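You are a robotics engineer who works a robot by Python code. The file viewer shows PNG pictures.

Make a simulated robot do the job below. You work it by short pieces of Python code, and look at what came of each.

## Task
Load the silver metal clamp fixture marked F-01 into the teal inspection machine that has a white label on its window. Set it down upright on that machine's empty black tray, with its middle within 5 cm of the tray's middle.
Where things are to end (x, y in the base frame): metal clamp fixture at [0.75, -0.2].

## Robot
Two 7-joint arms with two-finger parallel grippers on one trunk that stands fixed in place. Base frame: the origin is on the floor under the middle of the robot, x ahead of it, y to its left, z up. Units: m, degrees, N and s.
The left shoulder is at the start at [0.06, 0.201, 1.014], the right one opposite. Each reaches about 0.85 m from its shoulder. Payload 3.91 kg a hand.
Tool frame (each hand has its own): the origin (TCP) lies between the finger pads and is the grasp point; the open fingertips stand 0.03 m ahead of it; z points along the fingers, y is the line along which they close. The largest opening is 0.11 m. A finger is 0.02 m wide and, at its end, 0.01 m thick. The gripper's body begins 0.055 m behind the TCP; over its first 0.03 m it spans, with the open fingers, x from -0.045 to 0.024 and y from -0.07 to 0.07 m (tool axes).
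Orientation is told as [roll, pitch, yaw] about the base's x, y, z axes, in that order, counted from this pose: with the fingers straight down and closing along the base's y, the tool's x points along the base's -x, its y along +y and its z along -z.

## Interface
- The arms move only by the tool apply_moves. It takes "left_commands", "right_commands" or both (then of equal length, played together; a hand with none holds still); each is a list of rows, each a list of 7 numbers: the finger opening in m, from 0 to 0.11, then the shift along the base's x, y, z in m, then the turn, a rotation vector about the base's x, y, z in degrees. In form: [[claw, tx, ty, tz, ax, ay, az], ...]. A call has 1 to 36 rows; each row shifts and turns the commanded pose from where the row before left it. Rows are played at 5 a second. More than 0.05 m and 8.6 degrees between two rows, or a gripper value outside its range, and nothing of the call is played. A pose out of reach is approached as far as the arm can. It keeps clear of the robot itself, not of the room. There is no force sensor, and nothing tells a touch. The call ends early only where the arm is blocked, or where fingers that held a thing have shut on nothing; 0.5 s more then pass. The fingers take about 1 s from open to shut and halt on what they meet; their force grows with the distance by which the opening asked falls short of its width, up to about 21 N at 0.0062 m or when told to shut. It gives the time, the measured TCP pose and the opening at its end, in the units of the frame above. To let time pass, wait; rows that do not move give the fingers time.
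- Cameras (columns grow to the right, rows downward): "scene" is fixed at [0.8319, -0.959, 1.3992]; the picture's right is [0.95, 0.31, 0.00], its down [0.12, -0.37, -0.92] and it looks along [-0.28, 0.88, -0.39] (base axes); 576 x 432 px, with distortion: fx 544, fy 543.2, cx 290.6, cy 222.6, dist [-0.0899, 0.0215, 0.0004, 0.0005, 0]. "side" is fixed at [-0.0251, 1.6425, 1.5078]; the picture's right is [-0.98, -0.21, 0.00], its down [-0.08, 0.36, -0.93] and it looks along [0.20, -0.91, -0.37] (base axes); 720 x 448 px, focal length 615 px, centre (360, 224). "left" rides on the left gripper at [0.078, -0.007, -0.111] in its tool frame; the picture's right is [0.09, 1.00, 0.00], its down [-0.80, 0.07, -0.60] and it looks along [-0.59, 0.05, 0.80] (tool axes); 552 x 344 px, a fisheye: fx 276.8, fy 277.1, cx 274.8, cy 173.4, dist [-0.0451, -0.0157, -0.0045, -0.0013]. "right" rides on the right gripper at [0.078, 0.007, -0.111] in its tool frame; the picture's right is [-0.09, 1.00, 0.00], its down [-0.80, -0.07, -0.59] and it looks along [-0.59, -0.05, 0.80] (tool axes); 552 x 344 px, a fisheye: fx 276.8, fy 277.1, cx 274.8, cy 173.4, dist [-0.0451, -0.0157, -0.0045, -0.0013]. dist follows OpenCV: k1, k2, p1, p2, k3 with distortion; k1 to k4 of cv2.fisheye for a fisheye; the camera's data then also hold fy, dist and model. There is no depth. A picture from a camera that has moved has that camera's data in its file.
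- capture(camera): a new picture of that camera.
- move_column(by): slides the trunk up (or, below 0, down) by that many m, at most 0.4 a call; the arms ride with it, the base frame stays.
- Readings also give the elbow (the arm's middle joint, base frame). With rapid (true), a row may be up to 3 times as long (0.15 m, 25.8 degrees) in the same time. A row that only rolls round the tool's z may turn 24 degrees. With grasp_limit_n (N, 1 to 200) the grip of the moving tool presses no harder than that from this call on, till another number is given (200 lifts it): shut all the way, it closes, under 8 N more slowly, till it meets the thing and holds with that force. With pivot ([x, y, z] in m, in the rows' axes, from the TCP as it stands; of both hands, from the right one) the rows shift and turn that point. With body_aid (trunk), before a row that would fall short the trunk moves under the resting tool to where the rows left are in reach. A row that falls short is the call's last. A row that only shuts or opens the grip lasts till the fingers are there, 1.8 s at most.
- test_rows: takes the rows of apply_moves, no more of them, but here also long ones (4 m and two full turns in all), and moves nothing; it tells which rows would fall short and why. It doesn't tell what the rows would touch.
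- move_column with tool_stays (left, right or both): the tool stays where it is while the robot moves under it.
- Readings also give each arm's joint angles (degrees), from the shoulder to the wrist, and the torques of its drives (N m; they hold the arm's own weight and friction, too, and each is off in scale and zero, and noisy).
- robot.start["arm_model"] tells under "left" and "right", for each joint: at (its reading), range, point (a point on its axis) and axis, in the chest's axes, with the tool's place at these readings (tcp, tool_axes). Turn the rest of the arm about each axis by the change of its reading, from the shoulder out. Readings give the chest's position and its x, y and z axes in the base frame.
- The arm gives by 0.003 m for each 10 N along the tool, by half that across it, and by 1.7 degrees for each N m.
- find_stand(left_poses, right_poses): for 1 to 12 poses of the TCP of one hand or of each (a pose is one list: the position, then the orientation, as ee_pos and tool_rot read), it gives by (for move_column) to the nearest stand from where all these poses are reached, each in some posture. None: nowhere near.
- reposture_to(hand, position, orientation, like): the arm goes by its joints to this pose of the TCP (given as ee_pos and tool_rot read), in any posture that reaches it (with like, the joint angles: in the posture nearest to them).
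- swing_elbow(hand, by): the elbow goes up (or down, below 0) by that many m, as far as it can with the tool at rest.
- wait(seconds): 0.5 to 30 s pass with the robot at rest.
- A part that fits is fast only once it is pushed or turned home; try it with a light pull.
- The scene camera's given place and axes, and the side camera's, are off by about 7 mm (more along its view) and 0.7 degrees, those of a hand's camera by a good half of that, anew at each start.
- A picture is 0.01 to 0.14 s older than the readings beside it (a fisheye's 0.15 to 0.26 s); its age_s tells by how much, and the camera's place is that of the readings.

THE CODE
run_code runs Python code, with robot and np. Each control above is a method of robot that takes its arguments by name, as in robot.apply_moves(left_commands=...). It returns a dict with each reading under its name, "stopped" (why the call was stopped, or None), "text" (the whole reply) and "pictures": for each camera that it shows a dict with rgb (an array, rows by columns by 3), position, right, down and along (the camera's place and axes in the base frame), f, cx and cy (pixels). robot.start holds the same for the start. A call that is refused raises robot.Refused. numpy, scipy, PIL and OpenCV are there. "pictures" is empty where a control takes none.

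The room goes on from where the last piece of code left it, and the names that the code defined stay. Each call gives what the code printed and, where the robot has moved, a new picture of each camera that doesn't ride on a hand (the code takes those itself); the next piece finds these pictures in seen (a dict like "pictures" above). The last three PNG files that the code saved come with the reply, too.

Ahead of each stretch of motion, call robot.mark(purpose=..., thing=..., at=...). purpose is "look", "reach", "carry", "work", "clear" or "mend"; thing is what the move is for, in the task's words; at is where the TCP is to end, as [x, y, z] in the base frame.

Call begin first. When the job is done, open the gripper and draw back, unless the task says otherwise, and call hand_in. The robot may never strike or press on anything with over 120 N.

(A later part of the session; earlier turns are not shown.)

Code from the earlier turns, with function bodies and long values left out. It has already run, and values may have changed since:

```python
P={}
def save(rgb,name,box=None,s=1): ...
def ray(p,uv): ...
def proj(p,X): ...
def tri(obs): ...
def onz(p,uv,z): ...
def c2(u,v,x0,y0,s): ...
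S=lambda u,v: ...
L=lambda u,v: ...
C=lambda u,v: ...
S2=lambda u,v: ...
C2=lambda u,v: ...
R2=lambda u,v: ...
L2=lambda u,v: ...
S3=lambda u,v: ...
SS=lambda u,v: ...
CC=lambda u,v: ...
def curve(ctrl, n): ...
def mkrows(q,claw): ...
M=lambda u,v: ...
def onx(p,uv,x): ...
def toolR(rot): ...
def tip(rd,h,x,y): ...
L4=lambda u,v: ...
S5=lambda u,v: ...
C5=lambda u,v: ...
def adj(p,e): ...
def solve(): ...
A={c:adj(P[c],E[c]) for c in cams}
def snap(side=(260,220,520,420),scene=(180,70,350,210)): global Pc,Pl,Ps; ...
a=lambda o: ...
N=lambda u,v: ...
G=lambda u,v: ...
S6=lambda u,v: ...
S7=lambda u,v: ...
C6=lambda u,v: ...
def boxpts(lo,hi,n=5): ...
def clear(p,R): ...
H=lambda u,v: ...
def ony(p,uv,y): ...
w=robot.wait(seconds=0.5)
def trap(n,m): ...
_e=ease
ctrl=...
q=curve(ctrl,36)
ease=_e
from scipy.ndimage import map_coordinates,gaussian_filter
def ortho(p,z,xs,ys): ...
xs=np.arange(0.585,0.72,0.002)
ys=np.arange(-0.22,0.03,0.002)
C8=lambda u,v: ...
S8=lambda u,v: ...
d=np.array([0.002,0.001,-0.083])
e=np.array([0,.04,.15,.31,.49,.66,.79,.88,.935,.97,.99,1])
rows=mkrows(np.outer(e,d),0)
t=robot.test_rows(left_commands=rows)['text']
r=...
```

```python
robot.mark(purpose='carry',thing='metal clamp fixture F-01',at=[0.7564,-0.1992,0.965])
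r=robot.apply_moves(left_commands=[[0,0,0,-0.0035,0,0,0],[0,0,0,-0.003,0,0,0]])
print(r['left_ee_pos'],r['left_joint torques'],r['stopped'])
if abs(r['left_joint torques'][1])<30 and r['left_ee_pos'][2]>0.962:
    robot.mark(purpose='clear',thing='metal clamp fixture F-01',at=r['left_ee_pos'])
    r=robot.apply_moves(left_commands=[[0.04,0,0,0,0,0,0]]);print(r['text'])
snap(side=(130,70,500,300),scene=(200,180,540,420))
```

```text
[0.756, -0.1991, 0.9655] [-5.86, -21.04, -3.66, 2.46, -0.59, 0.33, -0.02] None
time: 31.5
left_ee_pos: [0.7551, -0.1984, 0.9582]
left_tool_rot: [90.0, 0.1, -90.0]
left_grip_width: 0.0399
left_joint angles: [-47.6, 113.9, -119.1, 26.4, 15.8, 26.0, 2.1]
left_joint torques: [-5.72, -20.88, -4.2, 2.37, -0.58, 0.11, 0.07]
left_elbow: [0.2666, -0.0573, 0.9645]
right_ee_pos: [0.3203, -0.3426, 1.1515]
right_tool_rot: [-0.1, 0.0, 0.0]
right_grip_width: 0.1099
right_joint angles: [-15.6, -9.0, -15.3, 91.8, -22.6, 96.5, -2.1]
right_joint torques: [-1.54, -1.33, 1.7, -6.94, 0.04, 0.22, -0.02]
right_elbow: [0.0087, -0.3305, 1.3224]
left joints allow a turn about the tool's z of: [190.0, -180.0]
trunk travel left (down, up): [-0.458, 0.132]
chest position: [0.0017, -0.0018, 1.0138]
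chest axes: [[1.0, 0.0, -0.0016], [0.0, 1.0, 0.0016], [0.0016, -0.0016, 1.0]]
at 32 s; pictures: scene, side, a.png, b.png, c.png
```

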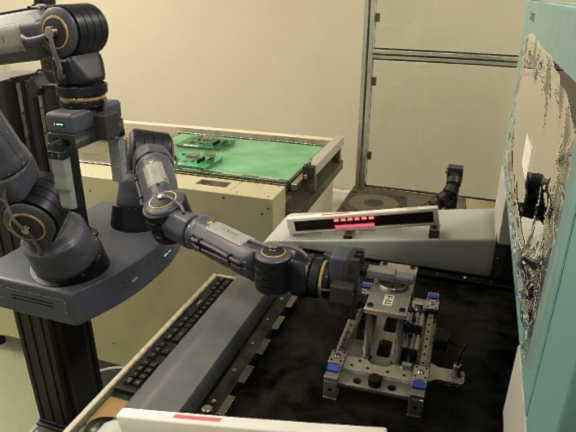

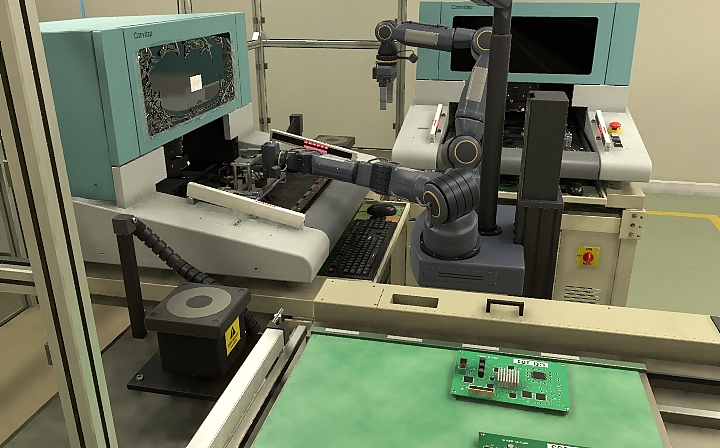

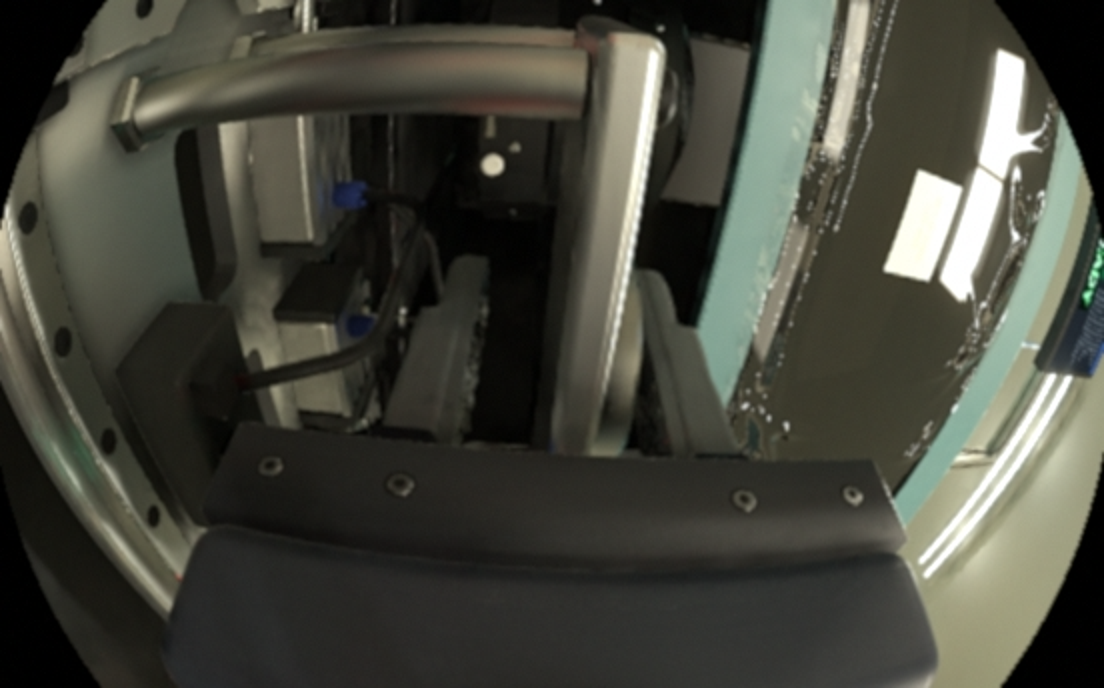

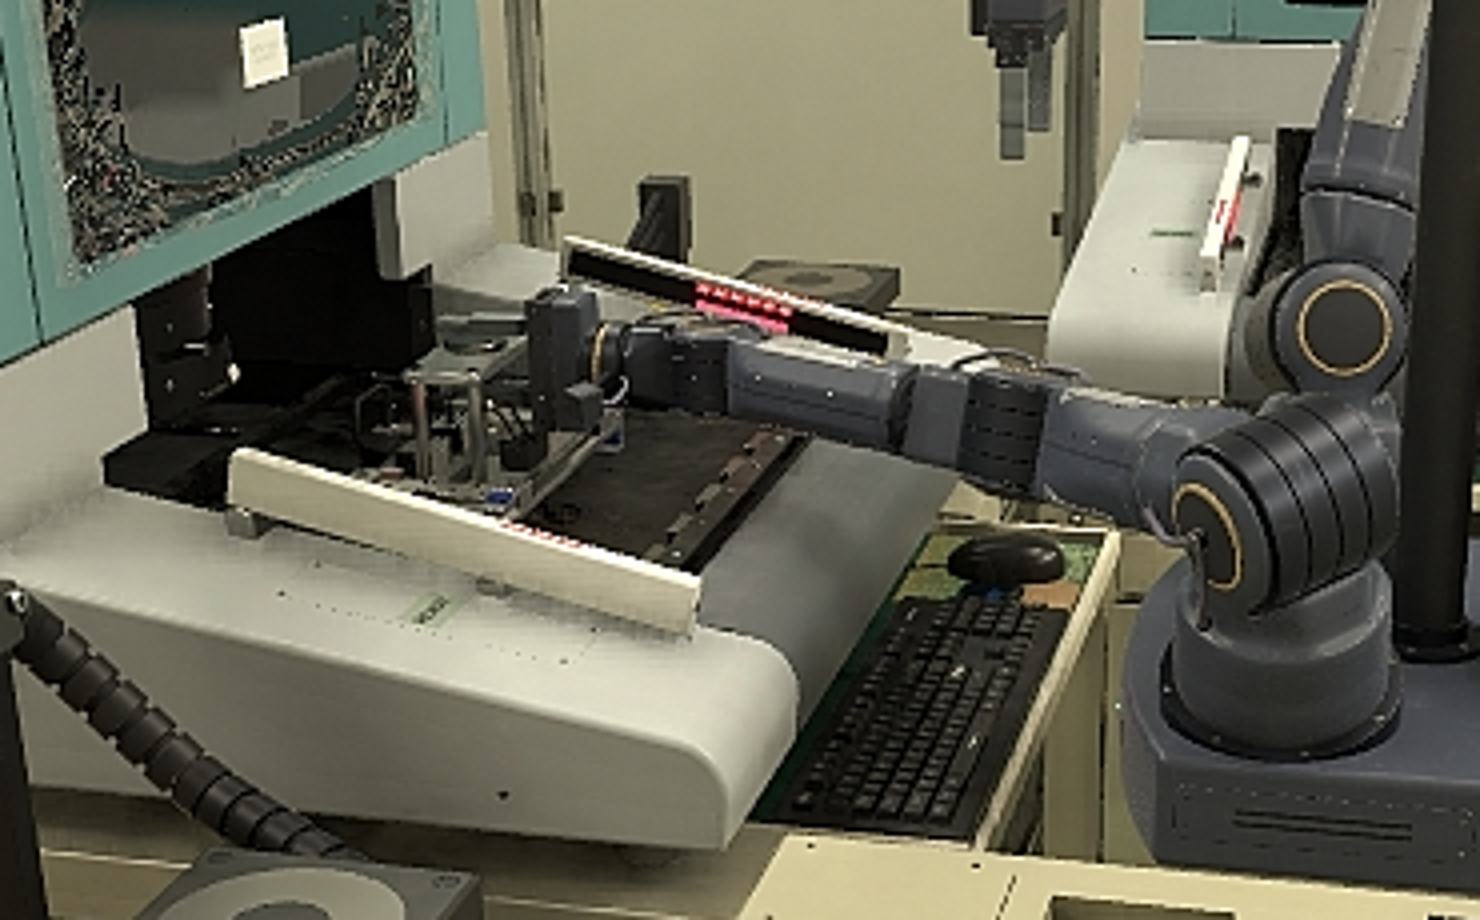

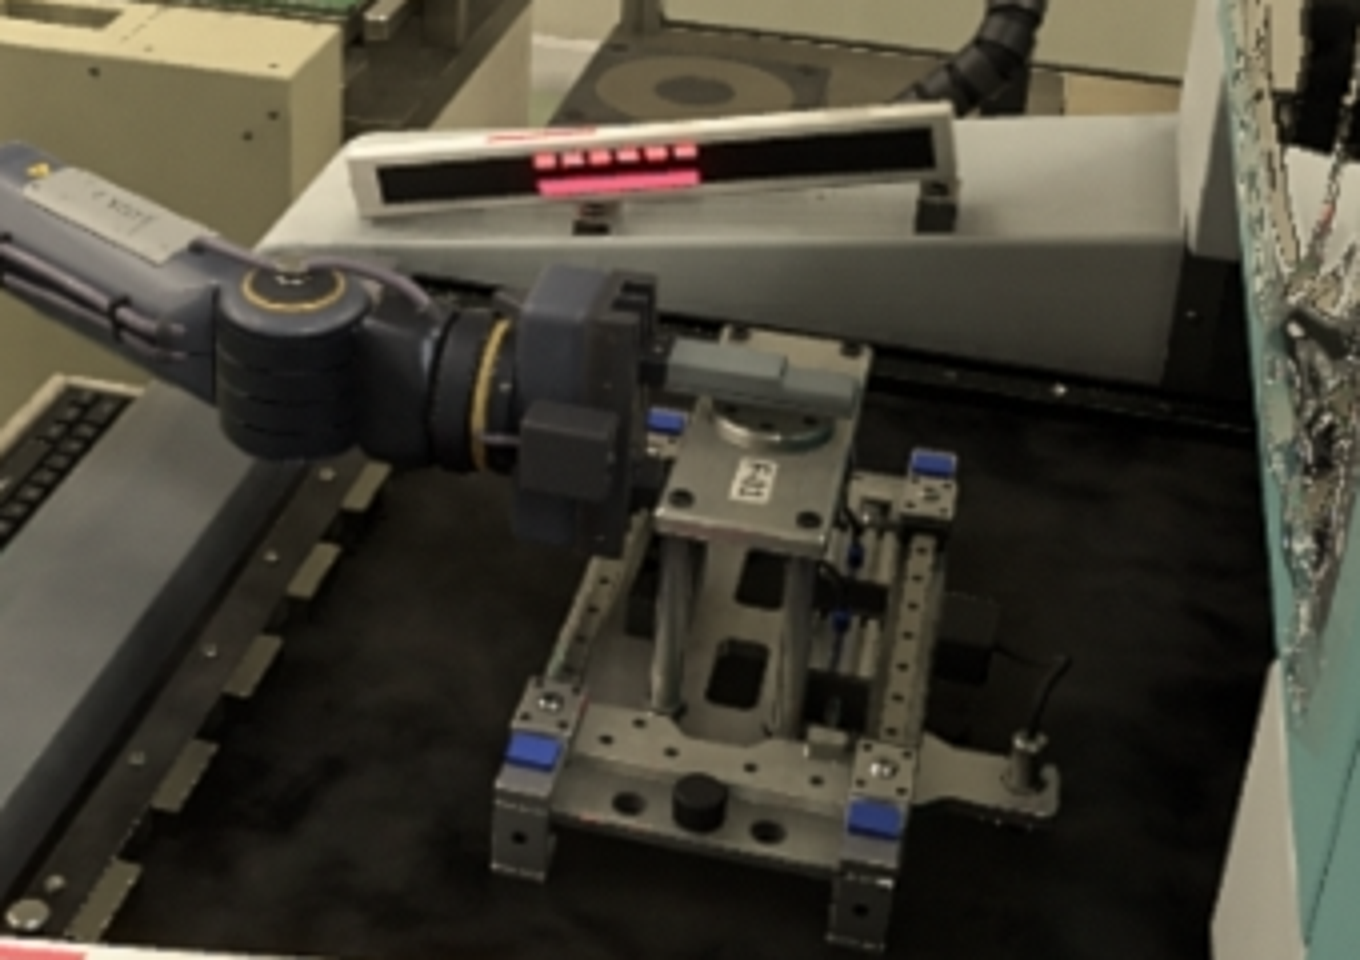

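```python
p0=np.array(r['left_ee_pos'])
W=np.array([[*p0,0],[0.752,p0[1],0.963,0],[0.744,p0[1],0.966,0],[0.732,p0[1],0.9665,0],[0.717,p0[1],0.9665,0],[0.70,p0[1],0.9665,0],[0.682,p0[1]+.002,0.9675,0],
[0.664,-0.190,0.973,1],[0.648,-0.178,0.988,2.5],[0.634,-0.160,1.012,4.5],[0.621,-0.138,1.04,7],[0.609,-0.114,1.068,9.5],[0.598,-0.092,1.092,12],[0.59,-0.075,1.109,13.8],[0.586,-0.065,1.118,14.8],[0.585,-0.062,1.12,15]])
q=np.c_[W[:,:3],np.zeros((len(W),3))]
rows=mkrows(q,0.04)
for k in range(8,len(rows)): rows[k][0]=0.11
print(robot.test_rows(left_commands=rows)['text'])
```

```text
every row is in reach
at 32 s; pictures: scene, side
```

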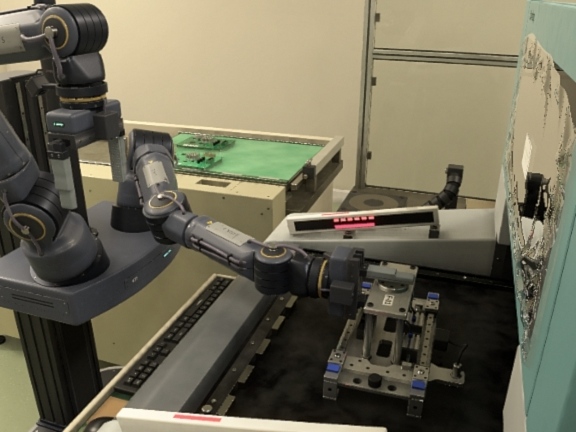

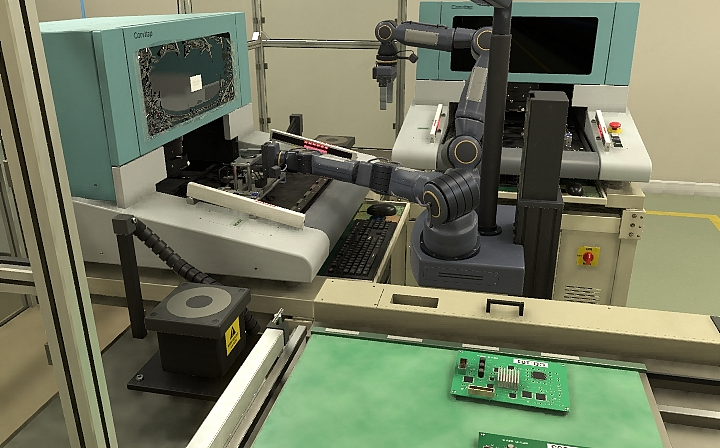

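```python
robot.mark(purpose='clear',thing='metal clamp fixture F-01',at=W[-1,:3].tolist())
r=robot.apply_moves(left_commands=rows);print(r['text'])
snap(side=(130,70,500,300),scene=(200,180,540,420))
```

```text
time: 37.0
left_ee_pos: [0.5847, -0.0629, 1.1184]
left_tool_rot: [89.8, 0.2, -90.2]
left_grip_width: 0.1098
left_joint angles: [-85.5, 71.3, -73.0, 98.2, -128.5, 19.8, 90.1]
left_joint torques: [-2.99, -12.34, -5.8, -4.43, 0.05, 1.26, 0.03]
left_elbow: [0.0844, -0.0629, 1.2265]
right_ee_pos: [0.3204, -0.3427, 1.1517]
right_tool_rot: [-0.1, 0.0, -0.1]
right_grip_width: 0.1099
right_joint angles: [-16.6, -8.9, -16.2, 91.7, -22.7, 96.6, -2.0]
right_joint torques: [-1.34, -1.55, 1.61, -6.93, 0.03, 0.2, -0.06]
right_elbow: [0.0103, -0.3306, 1.3233]
left joints allow a turn about the tool's z of: [310.0, -120.0]
trunk travel left (down, up): [-0.458, 0.132]
chest position: [0.0004, -0.0007, 1.0152]
chest axes: [[1.0, 0.0, -0.0011], [0.0, 1.0, 0.0015], [0.0011, -0.0015, 1.0]]
at 37 s; pictures: scene, side, a.png, b.png, c.png
```

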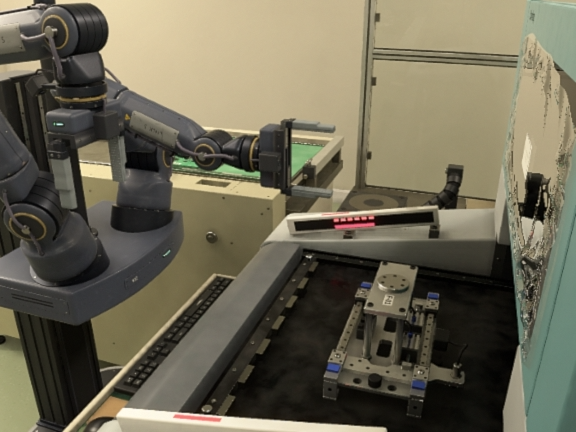

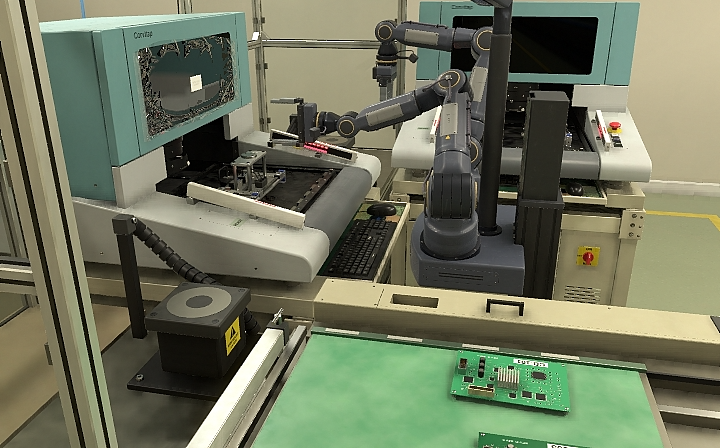

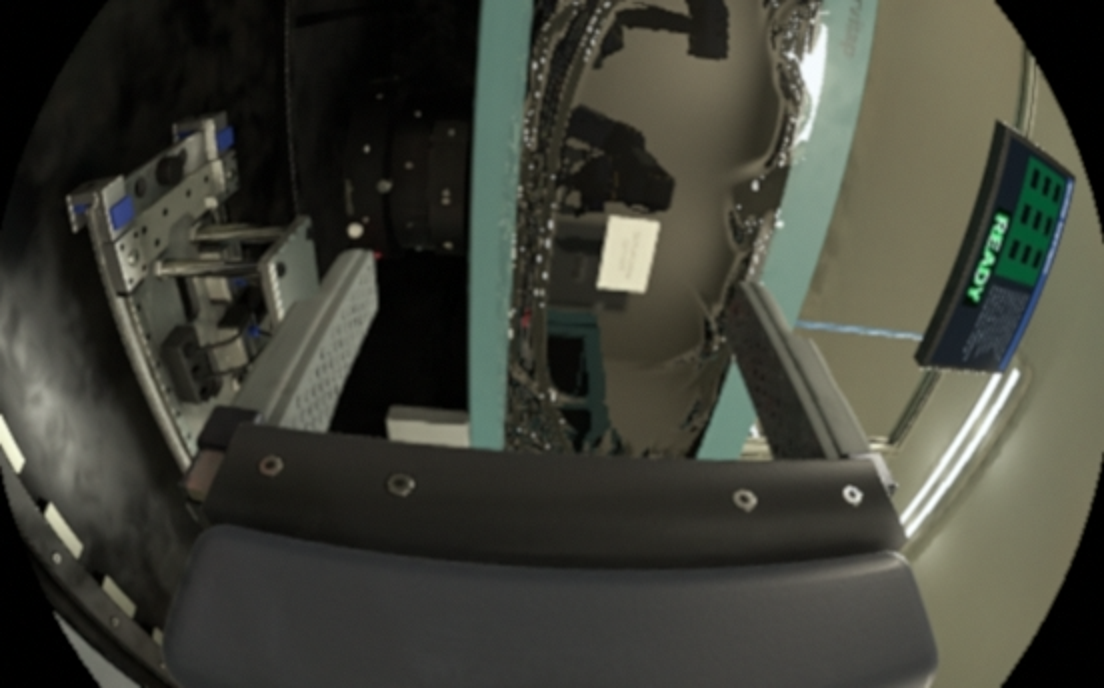

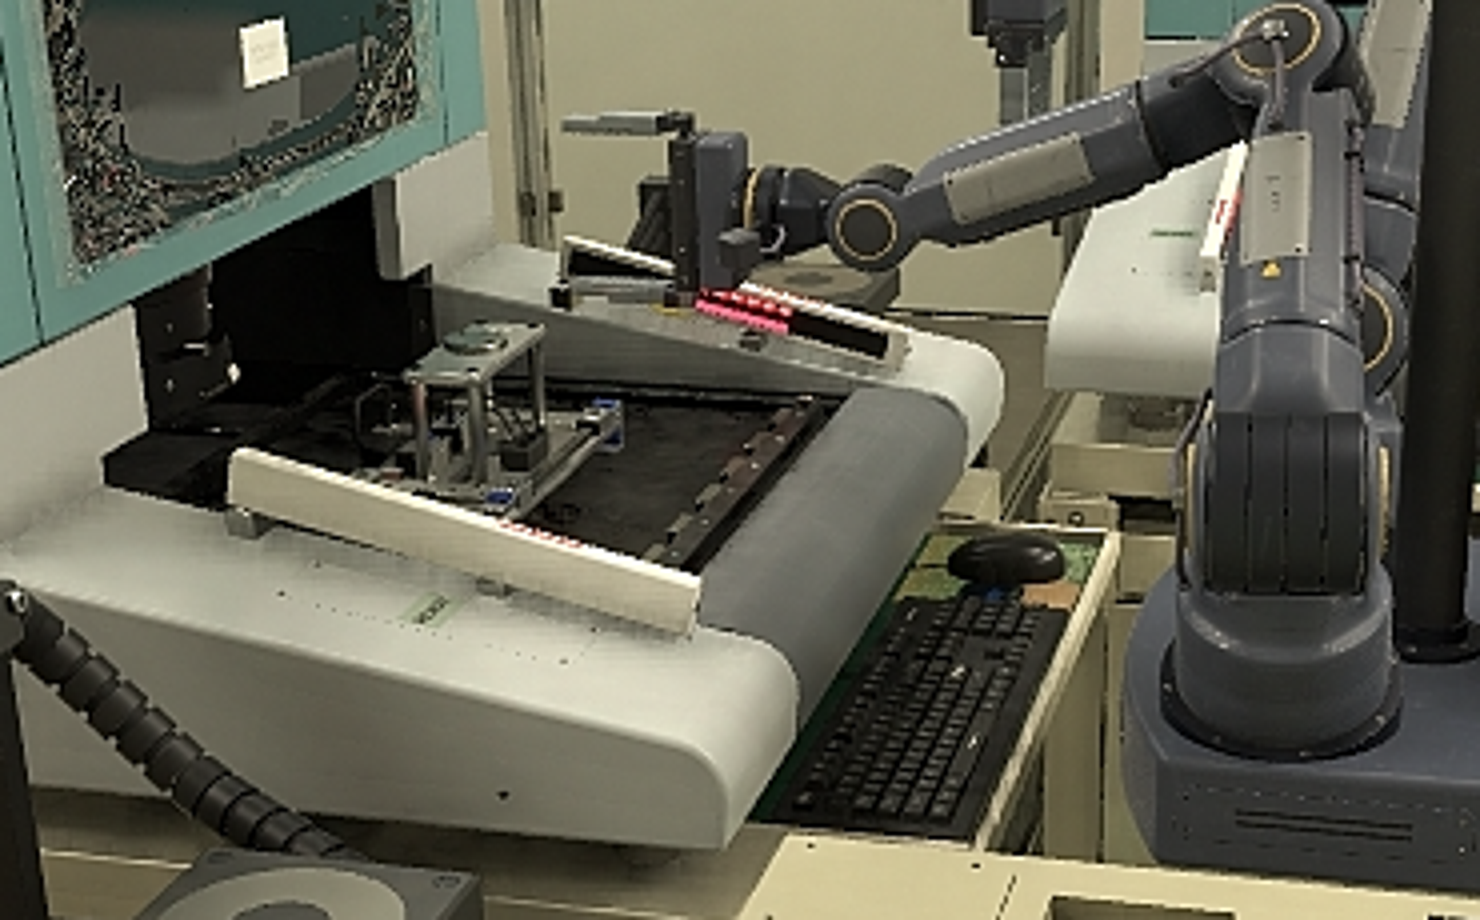

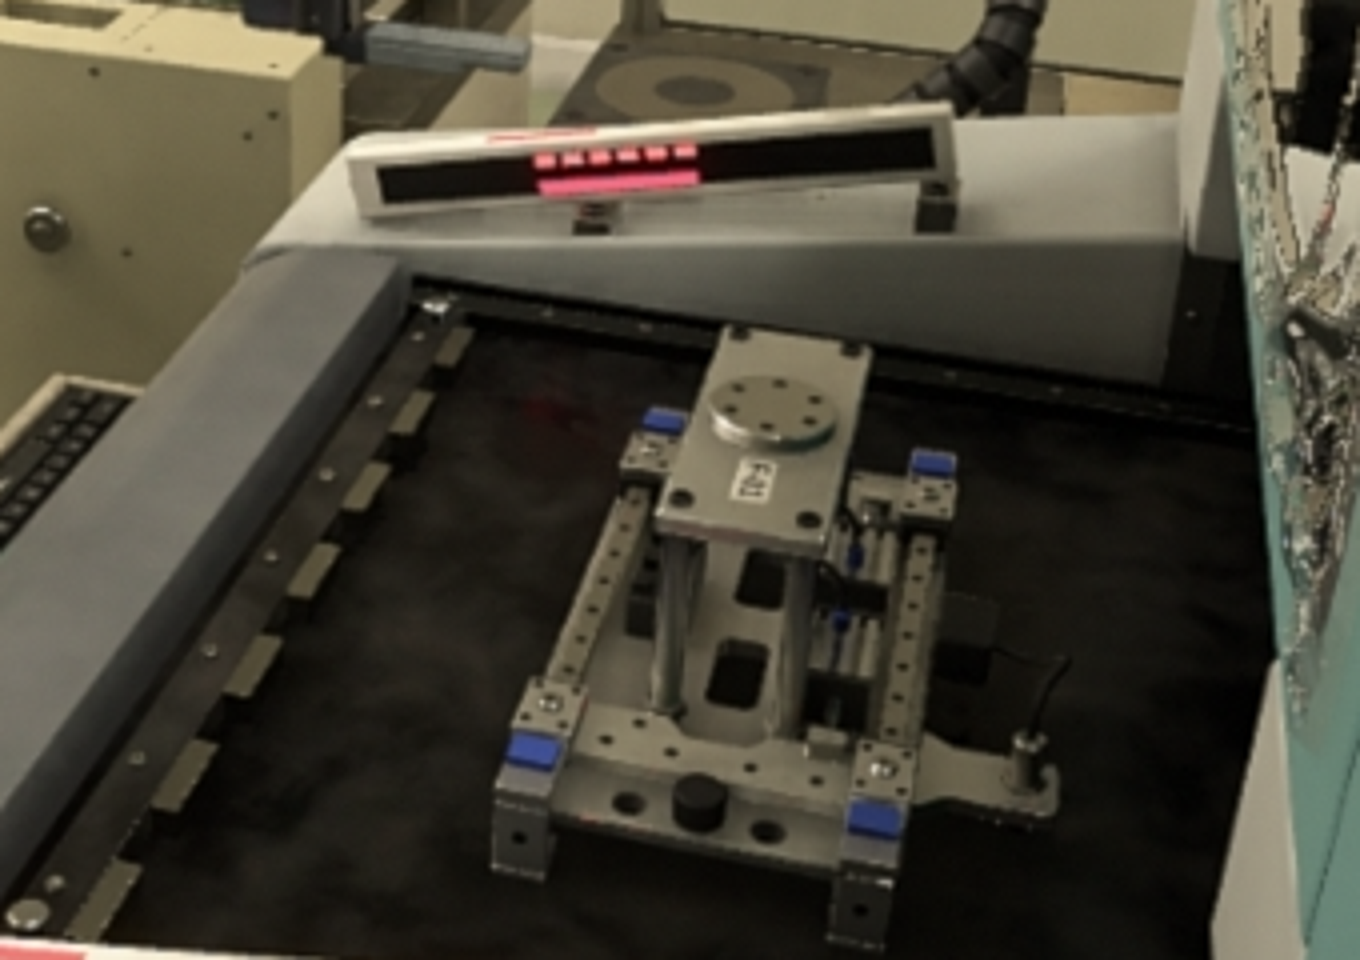

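```python
C9=lambda u,v:(A['scene'],c2(u,v,200,180,4))
print('disc',tri([C9(773,405),S8(477,335)]))
print('blue',tri([C9(535,746),S8(605,403)]),tri([C9(664,415),S8(500,493)]))
```

```text
disc (array([ 0.7494, -0.1985,  0.9751]), [[0.4, -0.1], [0.2, 0.1]])
blue (array([ 0.6871, -0.3226,  0.8855]), [[0.0, -0.0], [-0.0, -0.0]]) (array([ 0.6845, -0.0669,  0.8871]), [[-0.1, -0.0], [-0.1, -0.0]])
at 37 s; pictures: none, as the robot has not moved
```

Request:
hand_in()

```text
Handed in.
```

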